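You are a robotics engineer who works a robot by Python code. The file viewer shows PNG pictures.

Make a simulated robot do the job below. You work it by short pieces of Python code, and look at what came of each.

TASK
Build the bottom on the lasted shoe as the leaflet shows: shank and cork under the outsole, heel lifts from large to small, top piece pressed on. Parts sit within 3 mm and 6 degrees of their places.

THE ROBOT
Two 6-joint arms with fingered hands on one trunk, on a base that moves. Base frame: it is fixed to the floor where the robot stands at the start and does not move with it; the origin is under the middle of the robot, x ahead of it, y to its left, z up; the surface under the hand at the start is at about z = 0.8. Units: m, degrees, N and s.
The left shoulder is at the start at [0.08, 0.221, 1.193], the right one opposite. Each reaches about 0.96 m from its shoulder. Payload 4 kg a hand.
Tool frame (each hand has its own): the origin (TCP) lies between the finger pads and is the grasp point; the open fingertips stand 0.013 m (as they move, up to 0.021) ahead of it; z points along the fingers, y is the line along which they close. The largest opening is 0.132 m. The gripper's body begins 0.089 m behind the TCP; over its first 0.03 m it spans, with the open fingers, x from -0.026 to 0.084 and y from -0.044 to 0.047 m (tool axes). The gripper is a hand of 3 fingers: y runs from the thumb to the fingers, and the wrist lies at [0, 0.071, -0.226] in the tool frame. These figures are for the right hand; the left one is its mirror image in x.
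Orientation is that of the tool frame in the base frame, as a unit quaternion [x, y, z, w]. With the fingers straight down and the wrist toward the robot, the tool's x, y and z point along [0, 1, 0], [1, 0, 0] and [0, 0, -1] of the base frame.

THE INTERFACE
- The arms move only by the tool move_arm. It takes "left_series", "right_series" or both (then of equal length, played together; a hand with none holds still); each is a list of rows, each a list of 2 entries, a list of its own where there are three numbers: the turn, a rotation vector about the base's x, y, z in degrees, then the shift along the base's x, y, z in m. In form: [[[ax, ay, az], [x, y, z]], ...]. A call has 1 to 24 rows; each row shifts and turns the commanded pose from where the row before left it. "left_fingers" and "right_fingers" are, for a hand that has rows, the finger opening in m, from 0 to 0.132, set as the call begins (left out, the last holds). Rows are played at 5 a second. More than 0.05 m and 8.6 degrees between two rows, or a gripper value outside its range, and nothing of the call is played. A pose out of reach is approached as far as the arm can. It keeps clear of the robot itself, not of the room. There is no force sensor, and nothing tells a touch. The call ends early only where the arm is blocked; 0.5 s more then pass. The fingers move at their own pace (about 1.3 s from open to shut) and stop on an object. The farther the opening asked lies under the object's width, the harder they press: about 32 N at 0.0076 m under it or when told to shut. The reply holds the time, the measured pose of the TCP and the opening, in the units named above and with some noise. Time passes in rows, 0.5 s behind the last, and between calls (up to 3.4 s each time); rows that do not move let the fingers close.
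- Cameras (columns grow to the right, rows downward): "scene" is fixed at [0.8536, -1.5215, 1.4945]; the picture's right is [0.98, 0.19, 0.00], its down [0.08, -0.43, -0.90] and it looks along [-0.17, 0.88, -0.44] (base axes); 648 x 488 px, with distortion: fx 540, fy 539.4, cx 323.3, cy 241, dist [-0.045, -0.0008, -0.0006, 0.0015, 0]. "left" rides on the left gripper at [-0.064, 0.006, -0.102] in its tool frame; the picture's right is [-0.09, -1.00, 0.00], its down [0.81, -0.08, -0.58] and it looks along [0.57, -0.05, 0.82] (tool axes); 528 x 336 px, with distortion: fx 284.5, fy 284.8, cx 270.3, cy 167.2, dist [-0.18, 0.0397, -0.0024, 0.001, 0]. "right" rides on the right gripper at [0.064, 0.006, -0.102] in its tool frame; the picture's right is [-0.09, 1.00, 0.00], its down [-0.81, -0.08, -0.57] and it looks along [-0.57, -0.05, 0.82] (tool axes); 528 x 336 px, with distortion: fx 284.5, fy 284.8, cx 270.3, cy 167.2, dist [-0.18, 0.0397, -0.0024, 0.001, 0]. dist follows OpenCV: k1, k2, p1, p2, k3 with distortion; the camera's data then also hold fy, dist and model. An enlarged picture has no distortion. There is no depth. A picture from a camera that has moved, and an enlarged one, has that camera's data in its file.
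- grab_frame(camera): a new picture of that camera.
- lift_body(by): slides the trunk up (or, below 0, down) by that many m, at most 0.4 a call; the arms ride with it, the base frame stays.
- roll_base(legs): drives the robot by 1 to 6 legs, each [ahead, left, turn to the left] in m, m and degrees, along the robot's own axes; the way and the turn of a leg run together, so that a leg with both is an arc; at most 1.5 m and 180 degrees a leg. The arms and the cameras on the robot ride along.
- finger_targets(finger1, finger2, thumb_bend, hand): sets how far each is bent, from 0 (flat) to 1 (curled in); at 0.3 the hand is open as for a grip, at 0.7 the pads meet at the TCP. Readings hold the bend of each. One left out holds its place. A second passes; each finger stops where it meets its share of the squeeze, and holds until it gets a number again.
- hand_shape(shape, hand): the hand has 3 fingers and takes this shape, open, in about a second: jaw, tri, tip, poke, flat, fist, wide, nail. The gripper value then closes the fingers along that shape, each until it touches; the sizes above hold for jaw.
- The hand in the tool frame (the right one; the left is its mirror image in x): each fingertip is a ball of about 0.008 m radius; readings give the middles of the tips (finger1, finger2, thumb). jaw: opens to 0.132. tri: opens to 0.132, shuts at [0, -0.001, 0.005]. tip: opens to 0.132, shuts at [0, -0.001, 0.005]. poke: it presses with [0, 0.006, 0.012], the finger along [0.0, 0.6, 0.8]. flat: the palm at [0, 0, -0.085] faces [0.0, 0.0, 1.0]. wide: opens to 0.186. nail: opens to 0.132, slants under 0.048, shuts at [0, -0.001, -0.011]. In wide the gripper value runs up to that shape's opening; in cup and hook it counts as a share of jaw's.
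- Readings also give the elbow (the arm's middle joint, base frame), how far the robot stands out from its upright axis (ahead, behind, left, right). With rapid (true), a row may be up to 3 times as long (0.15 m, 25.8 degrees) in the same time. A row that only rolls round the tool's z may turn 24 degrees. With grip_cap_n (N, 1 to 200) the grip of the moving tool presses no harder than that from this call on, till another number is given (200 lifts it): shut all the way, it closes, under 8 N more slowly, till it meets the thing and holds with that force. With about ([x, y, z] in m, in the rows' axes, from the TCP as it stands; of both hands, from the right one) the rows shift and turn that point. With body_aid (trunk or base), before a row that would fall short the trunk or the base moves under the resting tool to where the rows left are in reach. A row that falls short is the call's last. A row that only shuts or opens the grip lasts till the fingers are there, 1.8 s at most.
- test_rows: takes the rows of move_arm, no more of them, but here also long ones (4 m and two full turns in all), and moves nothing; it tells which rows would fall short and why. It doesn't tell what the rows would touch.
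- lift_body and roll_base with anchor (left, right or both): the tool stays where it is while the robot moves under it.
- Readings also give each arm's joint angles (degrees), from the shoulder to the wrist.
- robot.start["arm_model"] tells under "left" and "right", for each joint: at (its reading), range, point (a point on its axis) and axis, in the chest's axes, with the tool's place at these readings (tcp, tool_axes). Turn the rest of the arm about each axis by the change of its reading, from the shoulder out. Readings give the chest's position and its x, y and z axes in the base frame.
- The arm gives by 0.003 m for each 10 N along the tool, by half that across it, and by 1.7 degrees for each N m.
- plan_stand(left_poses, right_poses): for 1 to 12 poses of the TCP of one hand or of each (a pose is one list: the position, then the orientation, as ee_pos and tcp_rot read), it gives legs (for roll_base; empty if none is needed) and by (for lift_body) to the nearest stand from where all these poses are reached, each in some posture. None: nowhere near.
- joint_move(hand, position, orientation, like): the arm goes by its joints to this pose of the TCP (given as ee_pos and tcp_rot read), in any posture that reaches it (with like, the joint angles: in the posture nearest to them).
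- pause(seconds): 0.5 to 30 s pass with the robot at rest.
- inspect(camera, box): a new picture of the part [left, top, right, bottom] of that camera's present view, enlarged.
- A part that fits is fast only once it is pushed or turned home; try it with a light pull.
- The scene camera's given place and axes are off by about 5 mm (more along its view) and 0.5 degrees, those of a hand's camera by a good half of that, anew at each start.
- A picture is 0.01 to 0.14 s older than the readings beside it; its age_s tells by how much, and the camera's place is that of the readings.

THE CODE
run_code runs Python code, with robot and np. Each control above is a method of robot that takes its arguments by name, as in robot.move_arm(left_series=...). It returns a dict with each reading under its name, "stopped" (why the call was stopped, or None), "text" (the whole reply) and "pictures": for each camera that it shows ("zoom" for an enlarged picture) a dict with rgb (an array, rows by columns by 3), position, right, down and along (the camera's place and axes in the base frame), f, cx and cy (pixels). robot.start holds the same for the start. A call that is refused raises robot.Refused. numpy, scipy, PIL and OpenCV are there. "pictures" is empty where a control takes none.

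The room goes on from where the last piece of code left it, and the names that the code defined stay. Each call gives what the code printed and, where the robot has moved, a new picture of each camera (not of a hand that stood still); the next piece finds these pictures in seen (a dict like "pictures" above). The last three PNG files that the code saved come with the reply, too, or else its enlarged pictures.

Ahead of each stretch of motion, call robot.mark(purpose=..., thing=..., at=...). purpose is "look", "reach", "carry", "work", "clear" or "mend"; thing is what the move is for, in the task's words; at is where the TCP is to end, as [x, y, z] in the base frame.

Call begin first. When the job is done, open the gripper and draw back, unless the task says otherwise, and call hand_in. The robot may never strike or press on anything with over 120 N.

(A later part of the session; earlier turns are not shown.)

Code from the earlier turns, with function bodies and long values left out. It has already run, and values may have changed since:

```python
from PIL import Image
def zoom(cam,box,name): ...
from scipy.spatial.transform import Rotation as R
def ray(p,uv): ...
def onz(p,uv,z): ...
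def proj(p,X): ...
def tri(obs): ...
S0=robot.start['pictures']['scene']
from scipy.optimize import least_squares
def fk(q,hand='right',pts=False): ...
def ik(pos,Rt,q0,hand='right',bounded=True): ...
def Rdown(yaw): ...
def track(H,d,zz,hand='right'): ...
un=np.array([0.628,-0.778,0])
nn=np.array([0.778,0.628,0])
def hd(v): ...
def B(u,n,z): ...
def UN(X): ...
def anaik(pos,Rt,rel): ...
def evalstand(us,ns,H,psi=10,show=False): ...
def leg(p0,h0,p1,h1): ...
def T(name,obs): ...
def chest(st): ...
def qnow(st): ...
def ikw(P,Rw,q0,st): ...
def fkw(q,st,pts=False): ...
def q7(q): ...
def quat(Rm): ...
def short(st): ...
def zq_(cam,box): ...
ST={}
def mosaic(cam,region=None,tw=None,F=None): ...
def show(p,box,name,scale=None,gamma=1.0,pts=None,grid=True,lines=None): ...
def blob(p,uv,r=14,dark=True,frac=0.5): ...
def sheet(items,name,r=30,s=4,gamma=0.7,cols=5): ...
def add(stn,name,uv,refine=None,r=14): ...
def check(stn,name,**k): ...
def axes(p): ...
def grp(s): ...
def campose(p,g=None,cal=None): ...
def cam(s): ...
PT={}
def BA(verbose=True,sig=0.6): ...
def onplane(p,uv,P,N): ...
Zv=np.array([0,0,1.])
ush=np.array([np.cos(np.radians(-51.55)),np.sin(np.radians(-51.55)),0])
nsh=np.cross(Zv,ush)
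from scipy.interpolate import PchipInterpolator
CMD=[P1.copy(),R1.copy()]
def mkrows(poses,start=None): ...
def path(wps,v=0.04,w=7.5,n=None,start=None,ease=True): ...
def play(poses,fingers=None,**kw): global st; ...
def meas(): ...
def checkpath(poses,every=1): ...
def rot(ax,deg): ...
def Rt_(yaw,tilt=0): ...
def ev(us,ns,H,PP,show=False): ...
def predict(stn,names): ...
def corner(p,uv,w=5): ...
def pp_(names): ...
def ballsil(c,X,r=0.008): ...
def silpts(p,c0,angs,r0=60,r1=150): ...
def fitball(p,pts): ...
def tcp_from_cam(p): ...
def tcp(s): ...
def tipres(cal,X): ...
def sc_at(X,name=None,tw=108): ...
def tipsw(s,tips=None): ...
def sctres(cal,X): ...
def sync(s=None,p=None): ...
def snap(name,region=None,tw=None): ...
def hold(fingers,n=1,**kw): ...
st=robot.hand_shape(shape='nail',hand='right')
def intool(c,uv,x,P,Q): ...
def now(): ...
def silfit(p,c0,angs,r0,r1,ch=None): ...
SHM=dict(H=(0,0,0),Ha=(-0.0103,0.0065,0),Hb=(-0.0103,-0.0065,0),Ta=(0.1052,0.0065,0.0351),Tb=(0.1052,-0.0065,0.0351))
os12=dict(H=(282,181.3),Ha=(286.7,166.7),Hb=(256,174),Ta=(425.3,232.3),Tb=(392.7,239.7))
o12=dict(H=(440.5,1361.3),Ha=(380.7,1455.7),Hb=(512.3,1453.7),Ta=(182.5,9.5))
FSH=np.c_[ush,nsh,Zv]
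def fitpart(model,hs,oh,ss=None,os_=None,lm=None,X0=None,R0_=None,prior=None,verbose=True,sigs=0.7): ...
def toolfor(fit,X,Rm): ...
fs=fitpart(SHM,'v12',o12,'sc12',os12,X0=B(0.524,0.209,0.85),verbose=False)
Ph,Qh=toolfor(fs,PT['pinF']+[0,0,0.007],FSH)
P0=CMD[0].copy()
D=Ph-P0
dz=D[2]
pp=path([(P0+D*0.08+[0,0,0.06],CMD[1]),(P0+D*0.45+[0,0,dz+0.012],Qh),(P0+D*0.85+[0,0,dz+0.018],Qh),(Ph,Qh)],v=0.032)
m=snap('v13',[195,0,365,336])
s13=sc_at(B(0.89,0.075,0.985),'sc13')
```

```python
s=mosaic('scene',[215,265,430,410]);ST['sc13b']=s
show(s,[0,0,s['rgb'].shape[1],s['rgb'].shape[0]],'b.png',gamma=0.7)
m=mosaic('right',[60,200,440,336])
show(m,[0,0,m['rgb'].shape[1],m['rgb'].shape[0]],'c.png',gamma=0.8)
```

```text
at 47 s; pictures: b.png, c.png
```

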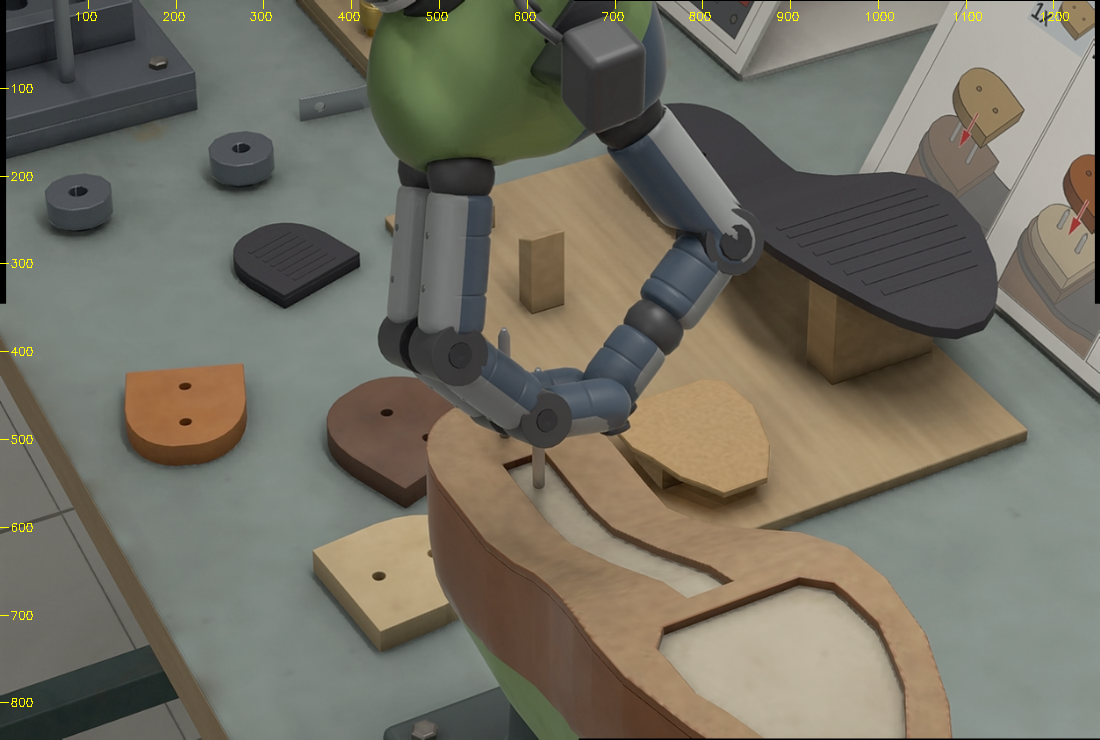

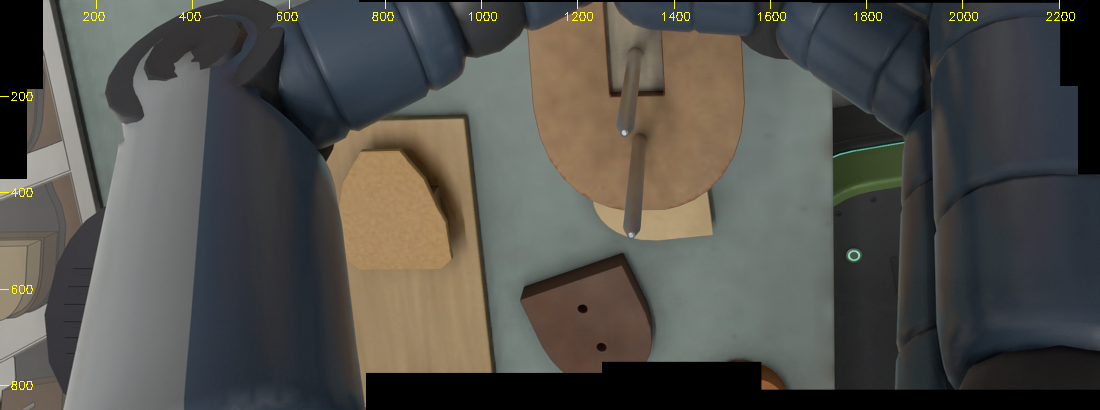

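```python
s=sc_at(B(0.41,0.2,0.805),'sc13c')
show(s,[180,150,480,330],'a.png',gamma=0.6)
sb=cam('sc13b')
for uv in [(343,137),(410,127)]: print(UN(onz(sb,uv,0.8005))*1000)
print(fs['Xt']*1000, (fs['Xt']+fs['Rt']@np.array([0.049,0,0.0088]))*1000)
a=robot.grab_frame(camera='scene')['pictures']['scene']['rgb']
Image.fromarray(np.hstack([S0['rgb'][200:340,160:330],a[200:340,160:330]])).resize((1360,560),Image.BICUBIC).save('b.png')
```

```text
[404.6744 177.125  800.5   ]
[410.675  205.9212 800.5   ]
[-49.2571  -3.8552 -16.9403] [-1.0187 -3.085  -4.6559]
at 47 s; pictures: a.png, b.png
```

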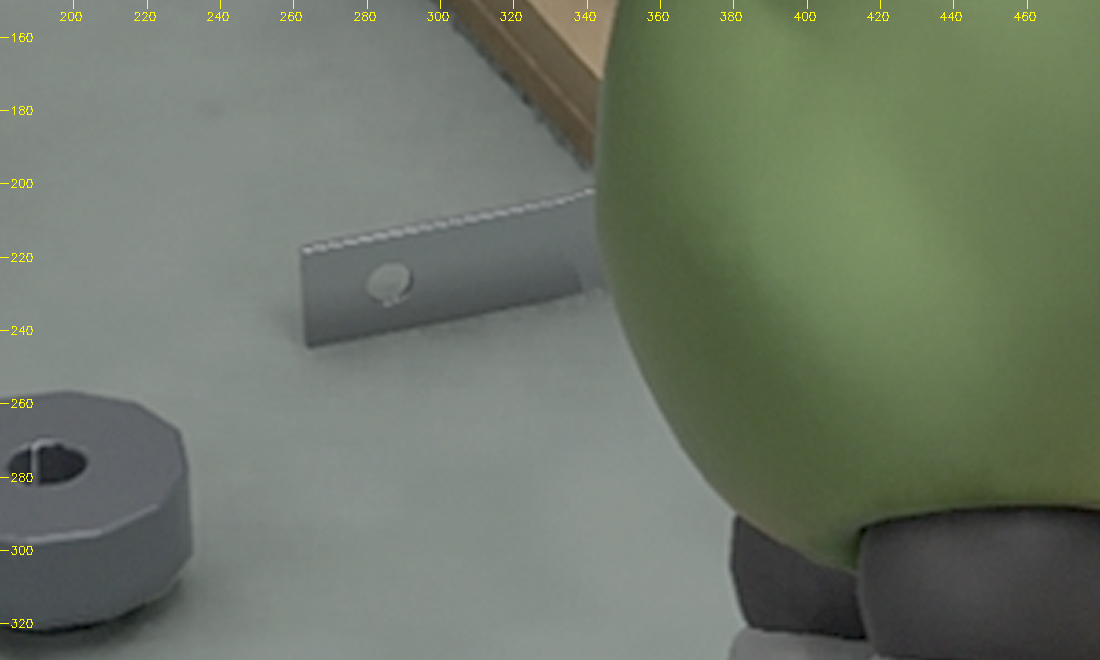

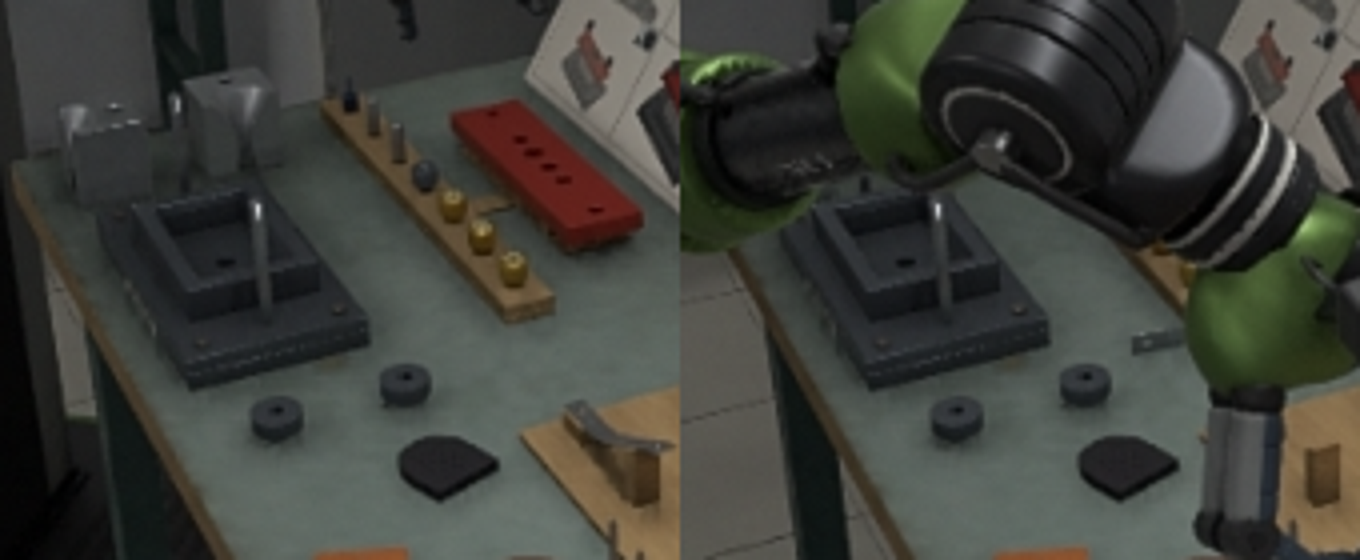

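```python
sc=cam('sc0')
S0c=dict(S0,cam='scene');pos,Rc=campose(S0c);S0c=dict(S0c,position=pos,right=Rc[:,0],down=Rc[:,1],along=Rc[:,2])
for n,uv,z in [('pegboard end bottom a',(286.5,280.3),0.8005),('b',(298.3,277.6),0.8005),('peg top',(288,265),0.835),('mould corner',(252,286),0.8005),('washer',(261,294),0.81)]: print(n,UN(onz(S0c,uv,z))*1000)
c3=cam('v3')
for uv in [(886,1768),(1016,1762)]: print('v3 pegboard',UN(onz(c3,uv,0.8005))*1000)
Rpick=Rdown(142);Ppick=B(0.408,0.238,0.8155)
q0=qnow(st).astype(float)
for z in (0.8155,0.87,0.95):
    q,e=ikw(B(0.408,0.238,z),Rpick,np.array([5,10,80,-40,-70,-100.]),st);print('pick',z,q.round(0),e)
# placing: tool z along +n (pitched down by roll), tool y along the slope normal
def Rplace(roll):
    y=rot(nsh,-25)@Zv;z=nsh;M=np.c_[np.cross(y,z),y,z];return rot(rot(nsh,-25)@ush,-roll)@M
for roll in (0,15):
    M=Rplace(roll);print(M[:,2])
    for z in (0.975,1.02):
        for g in ([70,10,100,-70,-80,0.],[70,10,100,70,80,0.],[70,10,100,-70,-80,100.]):
            q,e=ikw(B(0.90,0.068,z),M,np.array(g),st);print('place',roll,z,q.round(0),round(e,4),UN(fkw(q,st,True)[2][[2,4]]).round(3).tolist())
```

```text
pegboard end bottom a [383.5433 223.1948 800.5   ]
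b [385.3479 255.4634 800.5   ]
peg top [369.6072 234.915  835.    ]
mould corner [368.6656 135.6441 800.5   ]
washer [428.3797 136.1854 810.    ]
v3 pegboard [389.2838 256.393  800.5   ]
v3 pegboard [389.0271 221.9138 800.5   ]
pick 0.8155 [  3.   9.  83. -40. -87. -96.] 5.486352121938937e-12
pick 0.87 [   3.    9.   92.  -40.  -94. -102.] 1.0863111912068125e-09
pick 0.95 [   3.   11.  102.  -41. -104. -111.] 3.7934923648106776e-14
[0.7832 0.6218 0.    ]
place 0 0.975 [  92.   17.   72.   52.  -68. -106.] 0.0 [[0.529, -0.198, 1.084], [0.868, -0.157, 1.039]]
place 0 0.975 [  92.   17.   72. -128.   68.   74.] 0.0 [[0.529, -0.198, 1.084], [0.868, -0.157, 1.039]]
place 0 0.975 [  92.   17.   72. -128.   68.   74.] 0.0 [[0.529, -0.198, 1.084], [0.868, -0.157, 1.039]]
place 0 1.02 [  92.   16.   81.   49.  -73. -100.] 0.0 [[0.526, -0.199, 1.083], [0.868, -0.157, 1.084]]
place 0 1.02 [  92.   16.   81. -131.   73.   80.] 0.0 [[0.526, -0.199, 1.083], [0.868, -0.157, 1.084]]
place 0 1.02 [  92.   16.   81. -131.   73.   80.] 0.0 [[0.526, -0.199, 1.083], [0.868, -0.157, 1.084]]
[ 0.8245  0.515  -0.2346]
place 15 0.975 [ 89.  13.  86.  32. -71. -90.] 0.0 [[0.506, -0.193, 1.076], [0.845, -0.131, 1.09]]
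place 15 0.975 [ 70.   2. 102. 164.  62. 129.] 0.5998 [[0.433, -0.189, 1.059], [0.731, -0.021, 1.104]]
place 15 0.975 [  89.   13.   86. -148.   71.   90.] 0.0 [[0.506, -0.193, 1.076], [0.845, -0.131, 1.09]]
place 15 1.02 [ 89.  14.  92.  31. -77. -86.] 0.0 [[0.511, -0.193, 1.077], [0.845, -0.131, 1.135]]
place 15 1.02 [ 69.   4. 108. 164.  71. 126.] 0.6098 [[0.445, -0.182, 1.062], [0.732, -0.017, 1.157]]
place 15 1.02 [ 89.  14.  92.  31. -77. -86.] 0.0 [[0.511, -0.193, 1.077], [0.845, -0.131, 1.135]]
at 47 s; pictures: none, as the robot has not moved
```

```python
robot.mark(purpose='mend',thing='shank',at=B(0.41,0.235,0.816).tolist())
pp=path([(B(0.76,0.12,1.03),Rt_(228,15)),(B(0.56,0.2,1.0),Rt_(245,10))],v=0.04);checkpath(pp,4)
play(pp,fingers=0.07)
m=snap('v14',[130,20,420,300])
show(m,[0,0,m['rgb'].shape[1],m['rgb'].shape[0]],'c.png',gamma=0.8)
s14=sc_at(B(0.40,0.23,0.81),'sc14')
show(s14,[150,80,520,360],'b.png',gamma=0.6)
```

```text
0 [0.8844 0.0781 1.0011] [ 71.  16. 101.  28. -80. 112.] err 0.0 margin 35.4
4 [0.7416 0.1267 1.0299] [ 58.  13. 115.  25. -95. 125.] err 0.0 margin 19.8
8 [0.599  0.1831 1.0128] [ 40.   8. 119.  23. -96. 132.] err 0.0 margin 19.0
10 [0.5598 0.1999 1.    ] [ 34.   7. 117.  22. -94. 133.] err 0.0 margin 20.7
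t 49.8 stopped None UN [0.5613 0.1985 1.001 ] rot [ 0.1119 -0.1392 -0.9839] yaw 244.58 grip 0.0698 q [ 34.5   7.1 117.8  22.1 -94.6 133.1] H 1.4334
   tips [[0.0121, 0.0422, 0.0043], [-0.0129, 0.0419, 0.0047], [0.0002, -0.0435, 0.0024]] [0.49, 0.49, 0.48] | 
   meas-cmd mm(u,n,z) [ 1.46 -1.41  1.  ] deg [ 0.07 -0.29 -0.05]
v14 (1526, 1616, 3) tcp [ 560.2172  199.5381 1000.9959] cmd [ 559.8141  199.9336 1000.    ]
at 50 s; pictures: scene, right, c.png, b.png
```

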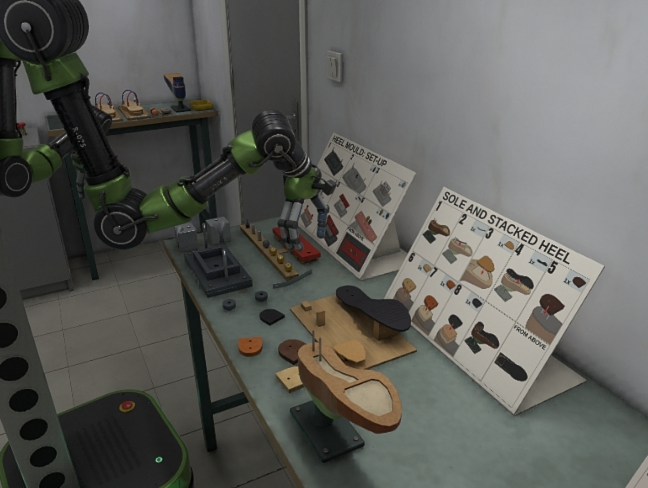

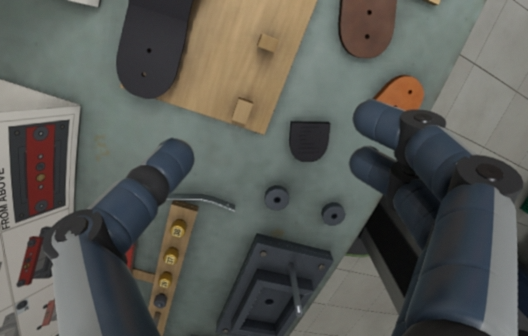

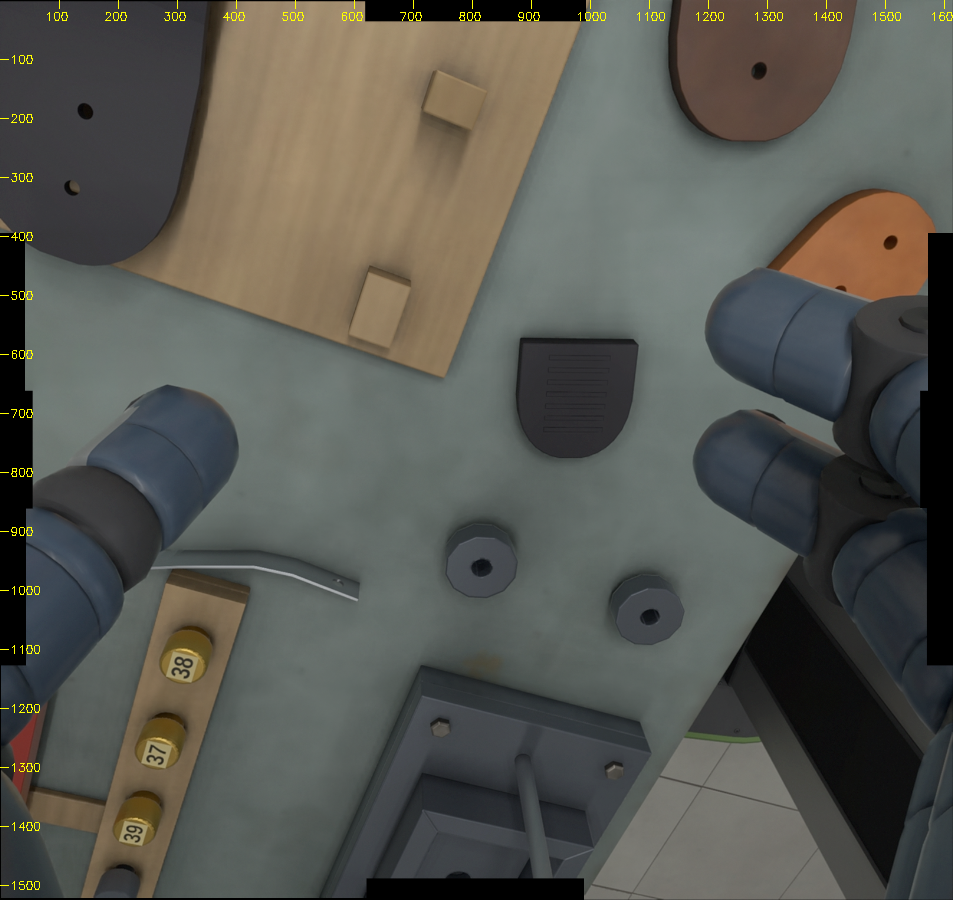

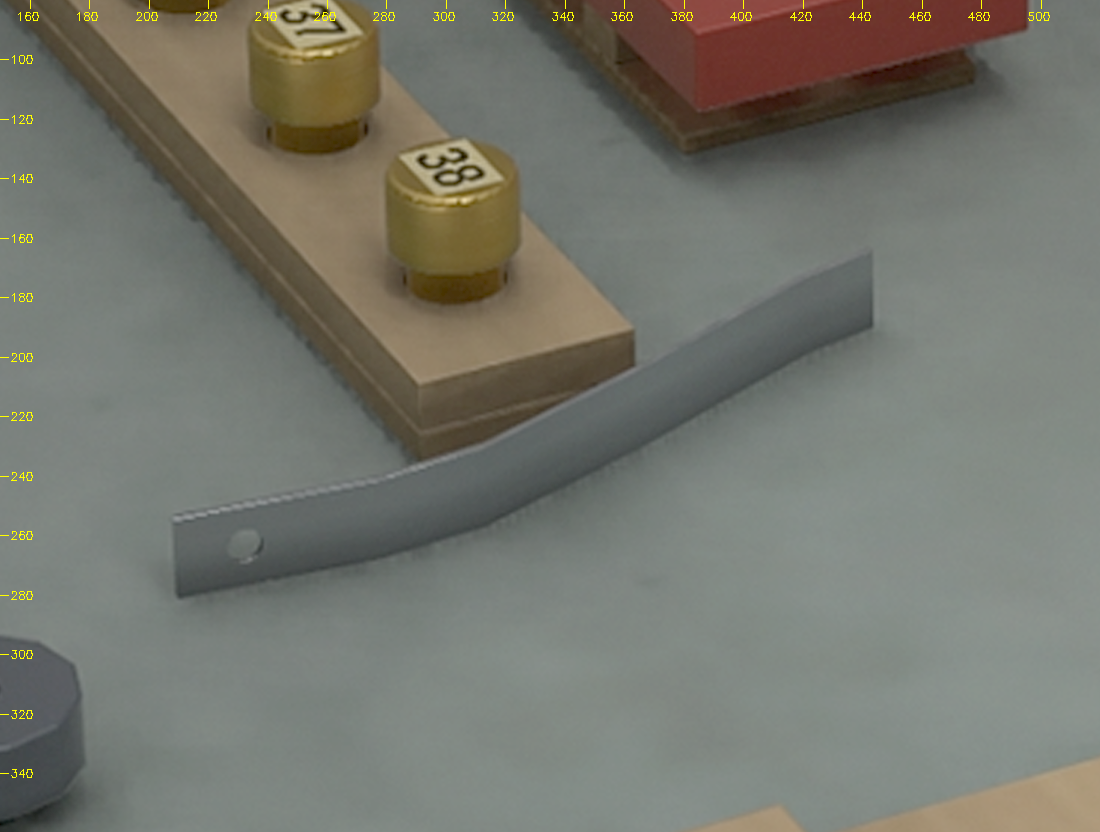

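```python
s14=cam('sc14')
print('bottom edge');BE=[UN(onz(s14,uv,0.8005))*1000 for uv in [(209.7,280.7),(277,267.3),(314,256.5),(365,229),(418,200),(443.3,189.7)]]
for b in BE: print(b.round(1))
print('top edge')
for uv in [(208.5,253.5),(277,240.5),(312,229.5),(363,203),(418,173.5),(443,163.7)]: print((UN(onz(s14,uv,0.8135))*1000).round(1))
a=onz(s14,(291.5,234.5),0.8005);print('peg board corner',UN(a)*1000, 'top',UN(onplane(s14,(291,209.3),a,un))*1000,UN(onplane(s14,(363,190.3),a,un))*1000)
print('peg',UN(onz(s14,(303,175),0.8125))*1000,UN(onplane(s14,(302,138),B(0,0.239,0),nn))*1000)
print('red',UN(onz(s14,(381,131),0.8005))*1000,UN(onz(s14,(477,107),0.8005))*1000)
c=cam('v14')
print('hand cam top edge')
for uv in [(607,1017),(500,975),(430,960),(260,961)]: print((UN(onz(c,uv,0.8135))*1000).round(1))
print('hand cam peg board',[(UN(onz(c,uv,0.8125))*1000).round(1) for uv in [(282,990),(418,1024)]], 'washer',UN(onz(c,(815,961),0.81))*1000,UN(onz(c,(1100,1044),0.81))*1000)
```

```text
bottom edge
[405.  176.5 800.5]
[408.3 205.3 800.5]
[407.7 222.5 800.5]
[397.4 251.  800.5]
[386.  281.7 800.5]
[383.2 295.3 800.5]
top edge
[404.9 176.6 813.5]
[408.7 205.7 813.5]
[407.4 222.2 813.5]
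[397.6 250.3 813.5]
[386.  281.9 813.5]
[383.4 295.2 813.5]
peg board corner [386.9115 221.6257 800.5   ] top [386.9115 221.8258 812.7441] [386.9115 255.3528 812.8736]
peg [362.3821 238.5581 812.5   ] [361.8669 238.9207 830.2847]
red [323.265  294.3081 800.5   ] [323.4532 342.5295 800.5   ]
hand cam top edge
[403.7 177.  813.5]
[407.5 205.8 813.5]
[406.4 223.  813.5]
[393.5 261.6 813.5]
hand cam peg board [array([386.2, 255.1, 812.5]), array([386.5, 221.2, 812.5])] washer [433.6694 131.7535 810.    ] [433.1806  50.4357 810.    ]
at 50 s; pictures: none, as the robot has not moved
```

```python
for s_,v_,items in [('sc5','v5',[('f1 nail',(281,272),0.016),('f1 nail',(281,272),0.012),('thumb nail',(398,229),0.004),('f1 c',(275.5,246),0.012),('th c',(384,202),0)]),('sc6','v5',[('f1 nail',(315,262.5),0.016),('f1 c',(308,237.5),0.012)])]:
    P,Q=tcp(v_)
    for nm,uv,xx in items: print(s_,nm,intool(cam(s_),uv,xx,P,Q).round(1))
def jpath(qs,w=8.0,v=0.045,start=None):
    qs=np.array(qs,float);s=np.r_[0,np.cumsum(np.abs(np.diff(qs,axis=0)).max(1))];f=PchipInterpolator(s,qs)
    dense=[fkw(q,st) for q in f(np.linspace(0,s[-1],60))]
    return dense
def blend(dense,end):
    # spread the model's offsets at both ends over the path
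    a=CMD;n=len(dense);out=[]
    dp0=a[0]-dense[0][0];dr0=R.from_matrix(a[1]@dense[0][1].T).as_rotvec();dp1=end[0]-dense[-1][0];dr1=R.from_matrix(end[1]@dense[-1][1].T).as_rotvec()
    for i,(p,Q) in enumerate(dense):
        t=i/(n-1);out.append((p+dp0*(1-t)+dp1*t,R.from_rotvec(dr0*(1-t)+dr1*t).as_matrix()@Q))
    return out[1:]
G3=B(0.4065,0.196,0.8145);y3=hd(B(408.3,205.3,0)-B(405,176.5,0))+90;print(y3)
R3=Rdown(y3);pre3=G3+[0,0,0.05]
q1,e=ikw(pre3,R3,np.array([5,10,80,-40,-70,-80.]),st);print(q1,e)
q0=qnow(st).astype(float)
qm=(q0+q1)/2;qm[4]=-104;qm[2]-=6
dense=blend(jpath([q0,qm,q1]),(pre3,R3))
pp=path(dense,v=0.045,w=8.3);print(len(pp));checkpath(pp,3)
```

```text
sc5 f1 nail [16.  26.1 14.1]
sc5 f1 nail [12.  24.5 15. ]
sc5 thumb nail [  4.  -27.9  13.5]
sc5 f1 c [12.  24.6  5.2]
sc5 th c [ -0.  -26.1   3. ]
sc6 f1 nail [16.  12.3 14.3]
sc6 f1 c [12.  11.5  5.5]
122.37376373325712
[   2.3724    6.3911   94.0771  -40.7624 -106.5439  -86.651 ] 2.3124616555487744e-10
32
0 [0.5642 0.2002 0.9948] [ 34.   7. 116.  21. -95. 129.] err 0.0 margin 20.3
3 [0.5831 0.207  0.9725] [ 31.   7. 112.  15. -97. 108.] err 0.0 margin 17.8
6 [0.5906 0.2219 0.9567] [ 27.   7. 108.   9. -99.  86.] err 0.0 margin 15.6
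9 [0.5851 0.2419 0.9437] [  24.    7.  104.    3. -101.   65.] err 0.0 margin 13.7
12 [0.567  0.2625 0.9315] [  21.    7.  101.   -3. -103.   44.] err 0.0 margin 12.2
15 [0.5384 0.2792 0.9198] [  18.    7.   99.   -9. -104.   22.] err 0.0 margin 11.1
18 [0.5034 0.2862 0.9059] [  15.    7.   98.  -16. -105.    1.] err 0.0 margin 10.3
21 [0.4678 0.2795 0.8892] [  12.    7.   96.  -22. -105.  -20.] err 0.0 margin 9.6
24 [0.4371 0.26   0.8736] [   9.    7.   95.  -28. -106.  -42.] err 0.0 margin 9.1
27 [0.4159 0.2307 0.8638] [   6.    7.   94.  -34. -106.  -64.] err 0.0 margin 8.6
30 [0.4068 0.1999 0.8637] [   3.    6.   94.  -40. -107.  -84.] err 0.0 margin 8.5
31 [0.4064 0.1959 0.8645] [   2.    6.   94.  -41. -107.  -87.] err 0.0 margin 8.5
at 50 s; pictures: none, as the robot has not moved
```

```python
for t in np.linspace(0,1,7): print(UN(fkw(q0+(q1-q0)*t,st)[0]))
st=robot.hand_shape(shape='jaw',hand='right');short(st)
pre3h=G3+[0,0,0.085]
q1,e=ikw(pre3h,R3,q1,st);print(q1,e)
st=robot.joint_move(hand='right',position=pre3h.tolist(),orientation=quat(R3),like=q7(q1));short(st)
CMD[0],CMD[1]=pre3h.copy(),R3.copy()
play(path([(G3+[0,0,0.035],R3)],n=6),fingers=0.012,grip_cap_n=5)
m=snap('v15',[150,0,420,336])
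show(m,[0,0,m['rgb'].shape[1],m['rgb'].shape[0]],'c.png',gamma=0.8)
s15=sc_at(B(0.40,0.21,0.83),'sc15')
show(s15,[100,60,560,400],'b.png',gamma=0.6)
```

```text
[0.5612 0.1971 1.0033]
[0.5937 0.2234 0.9936]
[0.5884 0.2658 0.9915]
[0.5442 0.3015 0.9749]
[0.4808 0.305  0.9373]
[0.4278 0.2657 0.8921]
[0.4064 0.196  0.8644]
t 50.7 stopped None UN [0.561  0.1989 1.0011] rot [ 0.1119 -0.1392 -0.9839] yaw 244.58 grip 0.1308 q [ 34.5   7.1 117.8  22.2 -94.6 133.1] H 1.4334
   tips [[0.0117, 0.0739, 0.005], [-0.0124, 0.073, 0.0062], [0.0, -0.0736, 0.0035]] [0.31, 0.31, 0.3] | 
[   2.3753    7.0331   99.1582  -42.0385 -110.8359  -90.6458] 3.5558146869058247e-13
t 55.5 stopped None UN [0.4063 0.1964 0.8987] rot [ 0.0019  0.0006 -1.    ] yaw 122.52 grip 0.1313 q [   2.4    6.7  100.   -42.2 -111.   -91. ] H 1.433
   tips [[0.0121, 0.0743, 0.0048], [-0.0125, 0.0731, 0.0049], [-0.0001, -0.0754, 0.0034]] [0.3, 0.3, 0.3] | 
t 57.3 stopped None UN [0.4058 0.1959 0.8501] rot [ 0.0019  0.0006 -1.    ] yaw 122.27 grip 0.018 q [   2.5    5.8   92.7  -40.4 -104.8  -85.3] H 1.433
   tips [[0.0118, 0.0183, 0.0059], [-0.0115, 0.0202, 0.0062], [0.0006, -0.018, 0.005]] [0.64, 0.62, 0.65] | 
   meas-cmd mm(u,n,z) [-0.52 -0.06  0.6 ] deg [ 0.11 -0.04 -0.11]
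v15 (1873, 1579, 3) tcp [407.6235 195.5317 848.9431] cmd [406.365  195.9349 849.5   ]
at 57 s; pictures: scene, right, c.png, b.png
```

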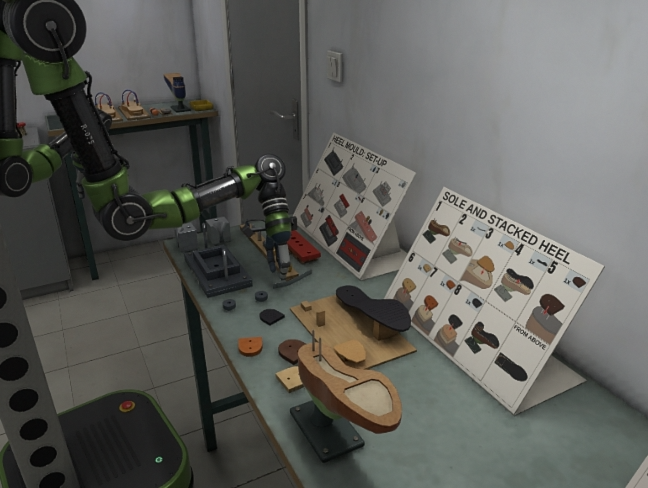

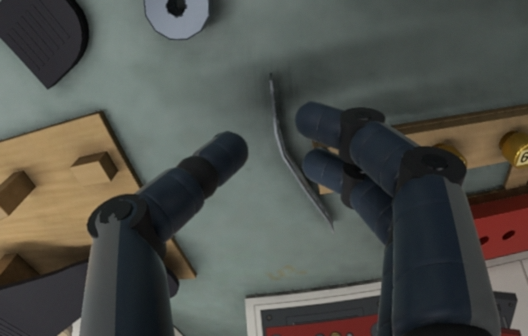

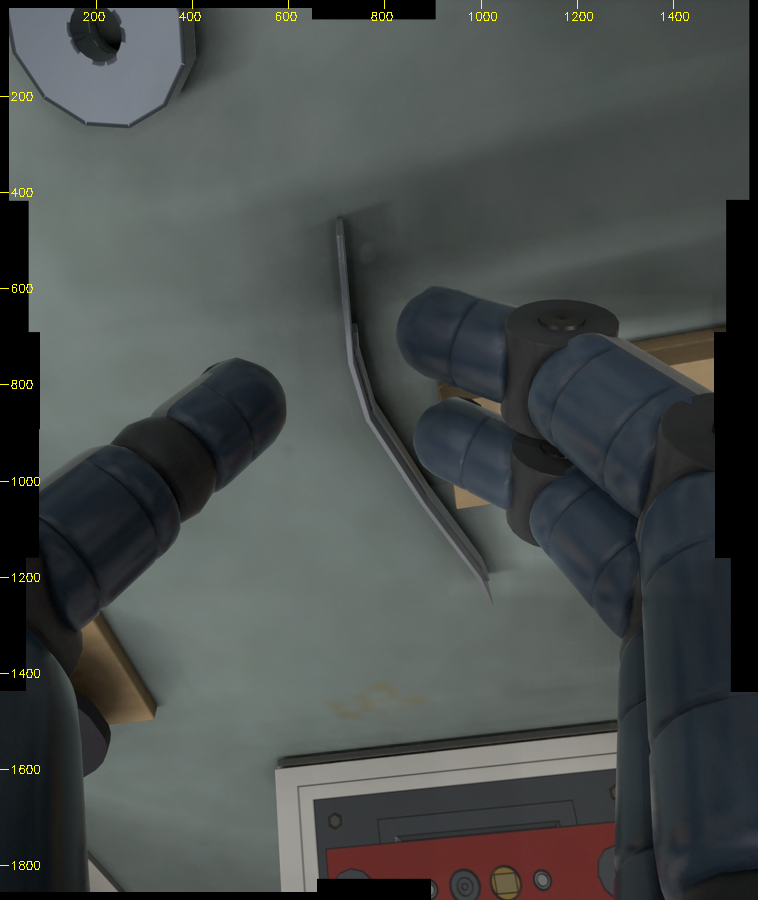

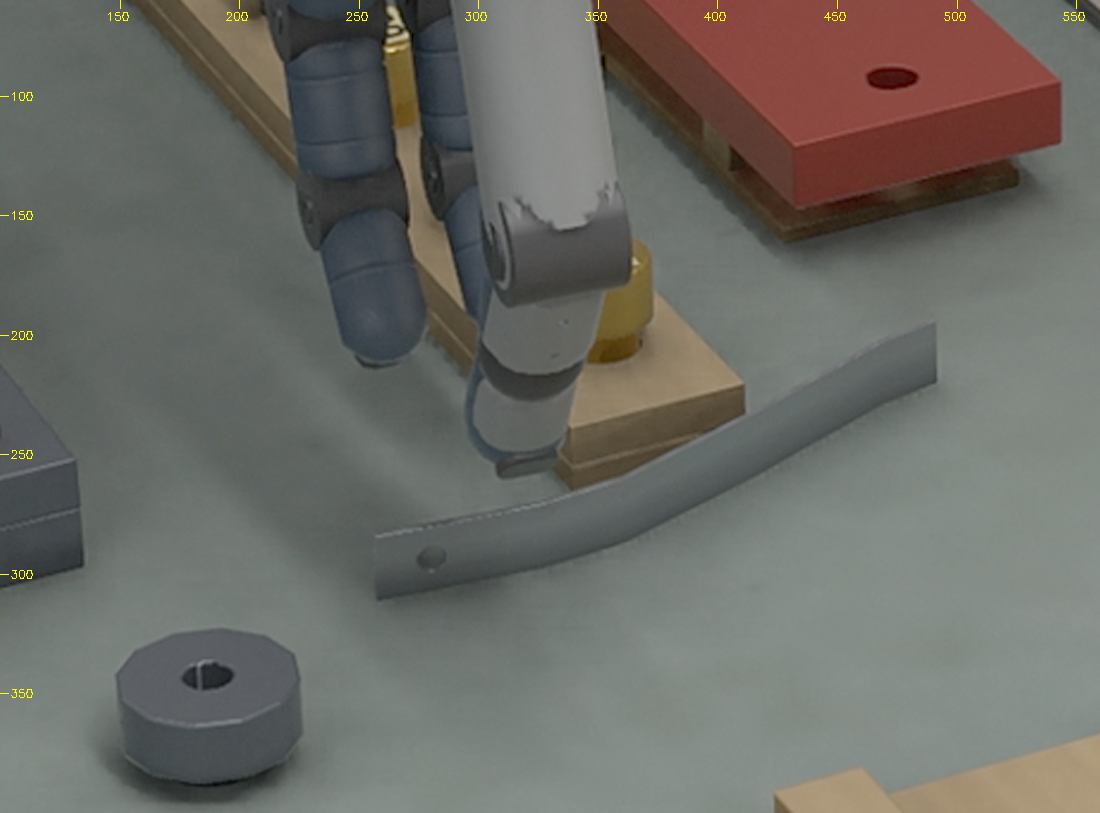

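```python
c=cam('v15')
for uv in [(708,480),(733,750),(770,862),(1022,1255)]: print((UN(onz(c,uv,0.8135))*1000).round(1))
print('peg board',[(UN(onz(c,uv,0.8127))*1000).round(1) for uv in [(949,1058)]],'rack corner',UN(onz(c,(322,1495),0.805))*1000)
G3=B(0.4061,0.1955,0.8150)
play(path([(G3,R3)],v=0.012))
hold(0.0,grip_cap_n=5)
m=snap('v16',[200,40,400,280])
show(m,[0,0,m['rgb'].shape[1],m['rgb'].shape[0]],'c.png',gamma=0.7)
s16=sc_at(B(0.40,0.21,0.83),'sc16')
show(s16,[200,140,520,360],'b.png',gamma=0.6)
```

```text
[403.4 174.4 813.5]
[406.8 203.9 813.5]
[405.5 219.1 813.5]
[382.2 292.3 813.5]
peg board [array([388.4, 253.9, 812.7])] rack corner [508.3043 339.6694 805.    ]
t 58.7 stopped None UN [0.4056 0.1964 0.8145] rot [ 0.003  -0.0033 -1.    ] yaw 122.41 grip 0.0115 q [   2.4    6.    86.7  -39.6 -100.4  -81.4] H 1.433
   tips [[0.0117, 0.0142, 0.0053], [-0.0127, 0.014, 0.0054], [0.0, -0.0151, 0.0036]] [0.66, 0.66, 0.67] | 
   meas-cmd mm(u,n,z) [-0.32  0.99 -0.5 ] deg [ 0.02 -0.26  0.04]
t 59.8 stopped None UN [0.4056 0.1965 0.8146] rot [ 0.0038  0.0011 -1.    ] yaw 122.3 grip 0.0002 q [   2.4    6.    86.7  -39.6 -100.4  -81.4] H 1.4329
   tips [[0.0114, 0.0072, 0.0042], [-0.0117, 0.0091, 0.0053], [-0.0003, -0.0075, 0.0044]] [0.7, 0.7, 0.7] | 
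   meas-cmd mm(u,n,z) [-0.4   1.05 -0.4 ] deg [ 0.21 -0.09 -0.07]
v16 (1271, 1074, 3) tcp [406.9668 197.2847 814.2472] cmd [405.9652 195.4351 815.    ]
at 60 s; pictures: scene, right, c.png, b.png
```

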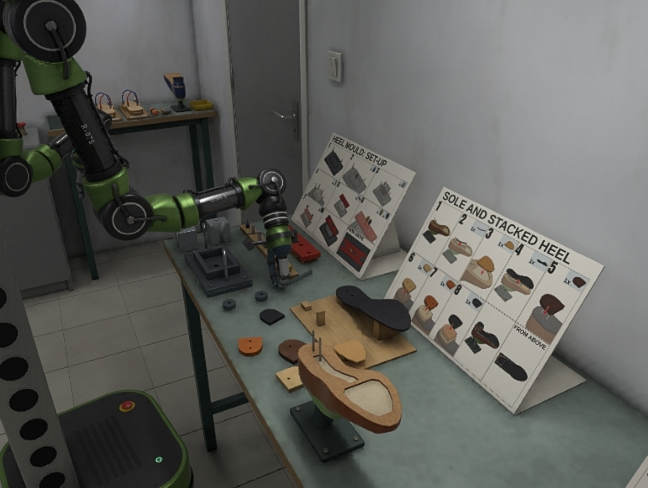

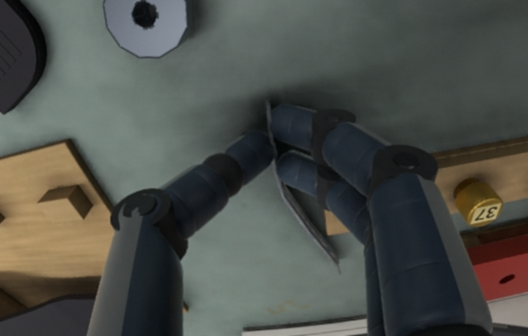

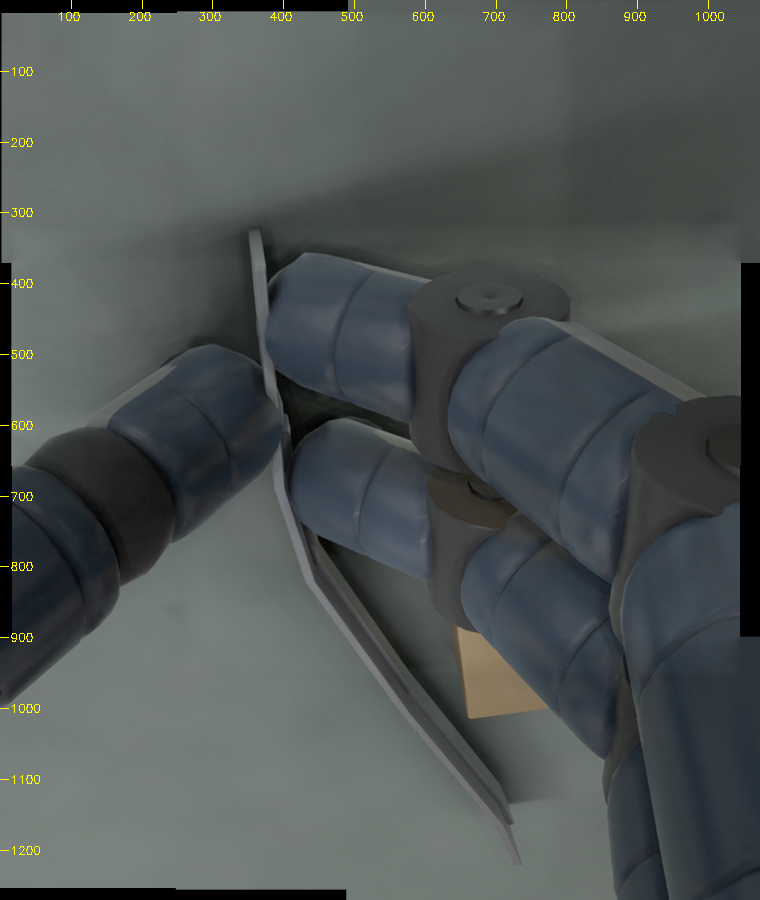

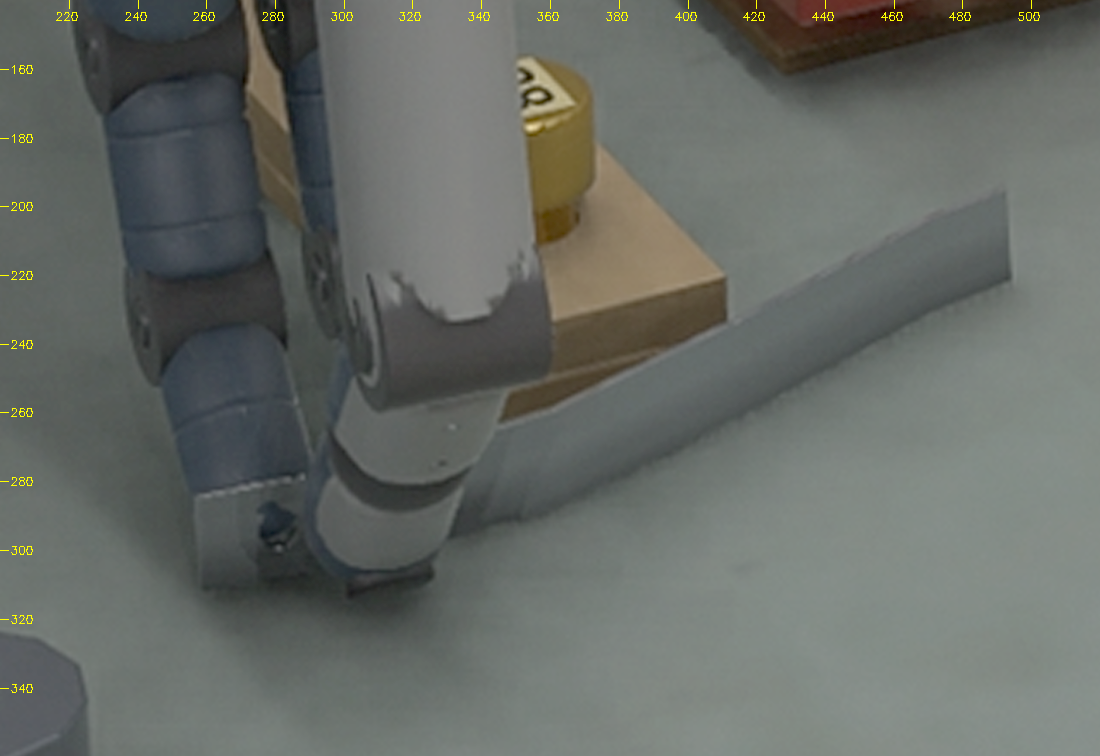

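```python
P0=CMD[0].copy()
dd=0.042*un-0.005*nn
play(path([(P0+[0,0,0.005]+0.004*un,R3),(P0+[0,0,0.006]+dd,R3)],v=0.012))
m=snap('v17',[200,40,400,280])
a=show(ST['v16'],[300,280,800,1260],None,gamma=0.6,scale=0.9);b=show(m,[300,280,800,1260],None,gamma=0.6,scale=0.9)
Image.fromarray(np.hstack([a,b])).save('c.png')
s17=sc_at(B(0.44,0.21,0.83),'sc17')
show(s17,[200,140,520,360],'b.png',gamma=0.6)
```

```text
t 61.5 stopped None UN [0.4482 0.1899 0.8216] rot [ 0.  0. -1.] yaw 122.41 grip 0.0002 q [  8.2   4.7  89.4 -40.  -97.8 -86.7] H 1.433
   tips [[0.0125, 0.0069, 0.0062], [-0.0117, 0.0091, 0.0053], [-0.0006, -0.0072, 0.0028]] [0.7, 0.7, 0.7] | 
   meas-cmd mm(u,n,z) [ 0.26 -0.49  0.6 ] deg [0.   0.   0.04]
v17 (1271, 1074, 3) tcp [449.0645 190.618  821.6374] cmd [447.9512 190.4368 821.    ]
at 61 s; pictures: scene, right, c.png, b.png
```

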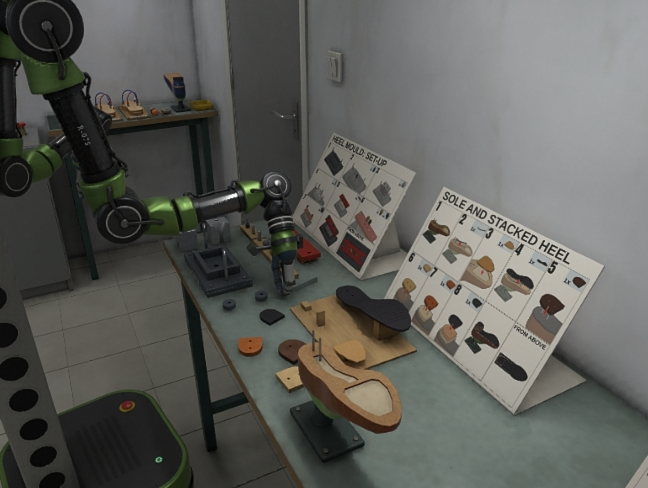

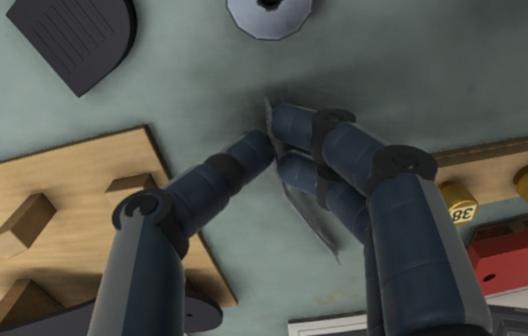

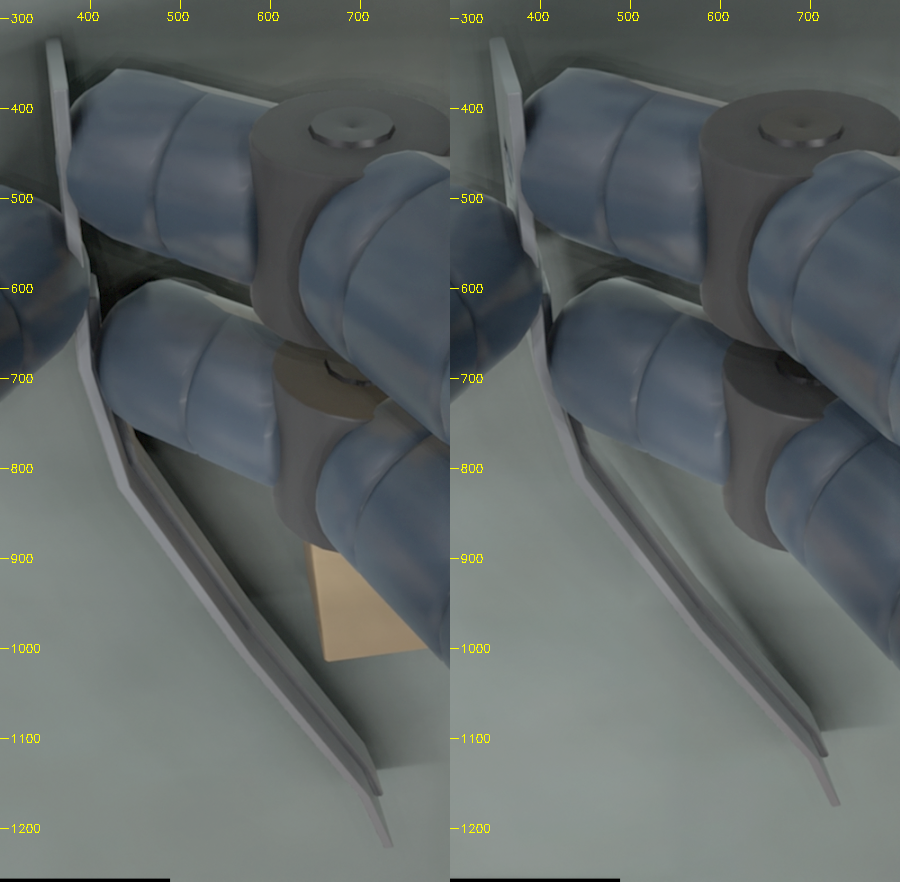

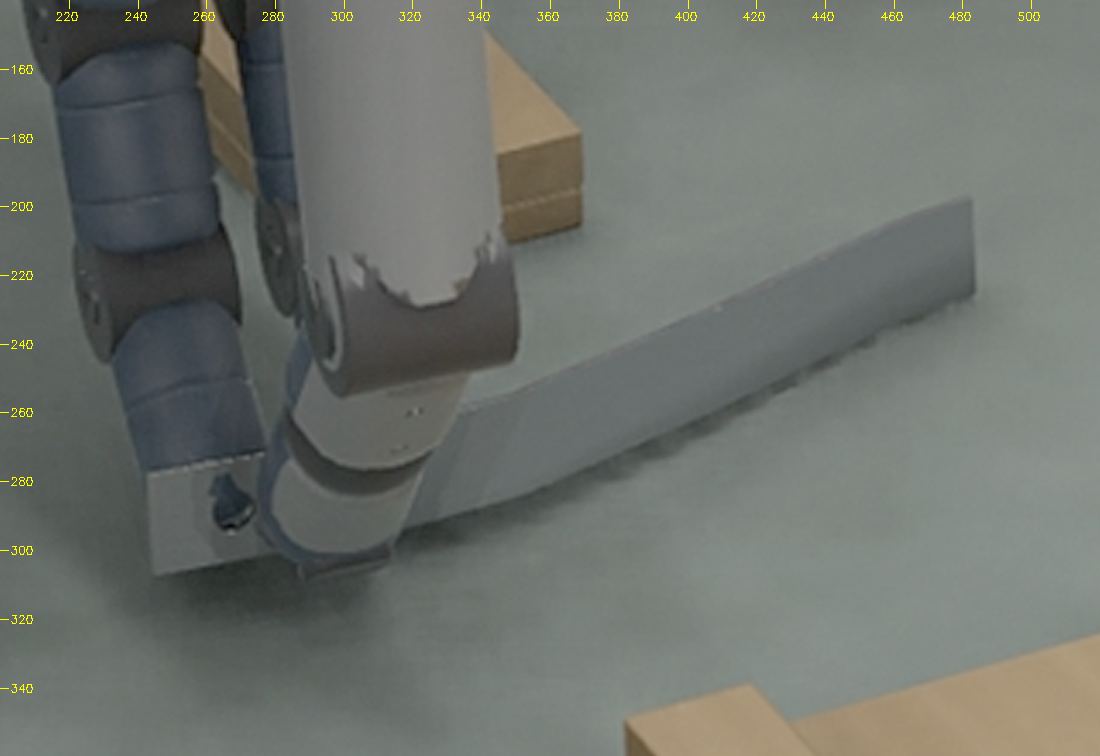

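```python
play([(CMD[0]-[0,0,0.003],R3),(CMD[0]-[0,0,0.0058],R3)])
hold(0.012)
s18=sc_at(B(0.44,0.21,0.83),'sc18')
show(s18,[200,140,520,360],'b.png',gamma=0.6)
m=snap('v18',[200,40,400,280])
show(m,[0,0,m['rgb'].shape[1],m['rgb'].shape[0]],'c.png',gamma=0.7)
```

```text
t 62.2 stopped None UN [0.4476 0.1914 0.8148] rot [ 0.0063 -0.0003 -1.    ] yaw 122.3 grip 0.0002 q [  8.1   4.7  88.3 -40.  -97.  -86. ] H 1.433
   tips [[0.0125, 0.0069, 0.0062], [-0.0117, 0.0091, 0.0053], [-0.0006, -0.0072, 0.0028]] [0.7, 0.7, 0.7] | 
   meas-cmd mm(u,n,z) [-0.32  1.01 -0.4 ] deg [ 0.27 -0.24 -0.07]
t 63.4 stopped None UN [0.4476 0.1912 0.8145] rot [ 0.0063 -0.0003 -1.    ] yaw 122.3 grip 0.013 q [  8.1   4.7  88.3 -40.  -97.  -86. ] H 1.433
   tips [[0.0123, 0.0139, 0.0057], [-0.0114, 0.0141, 0.0051], [0.0005, -0.0157, 0.0036]] [0.66, 0.66, 0.65] | 
   meas-cmd mm(u,n,z) [-0.37  0.79 -0.7 ] deg [ 0.27 -0.24 -0.07]
v18 (1271, 1074, 3) tcp [447.9729 191.1544 814.566 ] cmd [447.9512 190.4368 815.2   ]
at 63 s; pictures: scene, right, b.png, c.png
```

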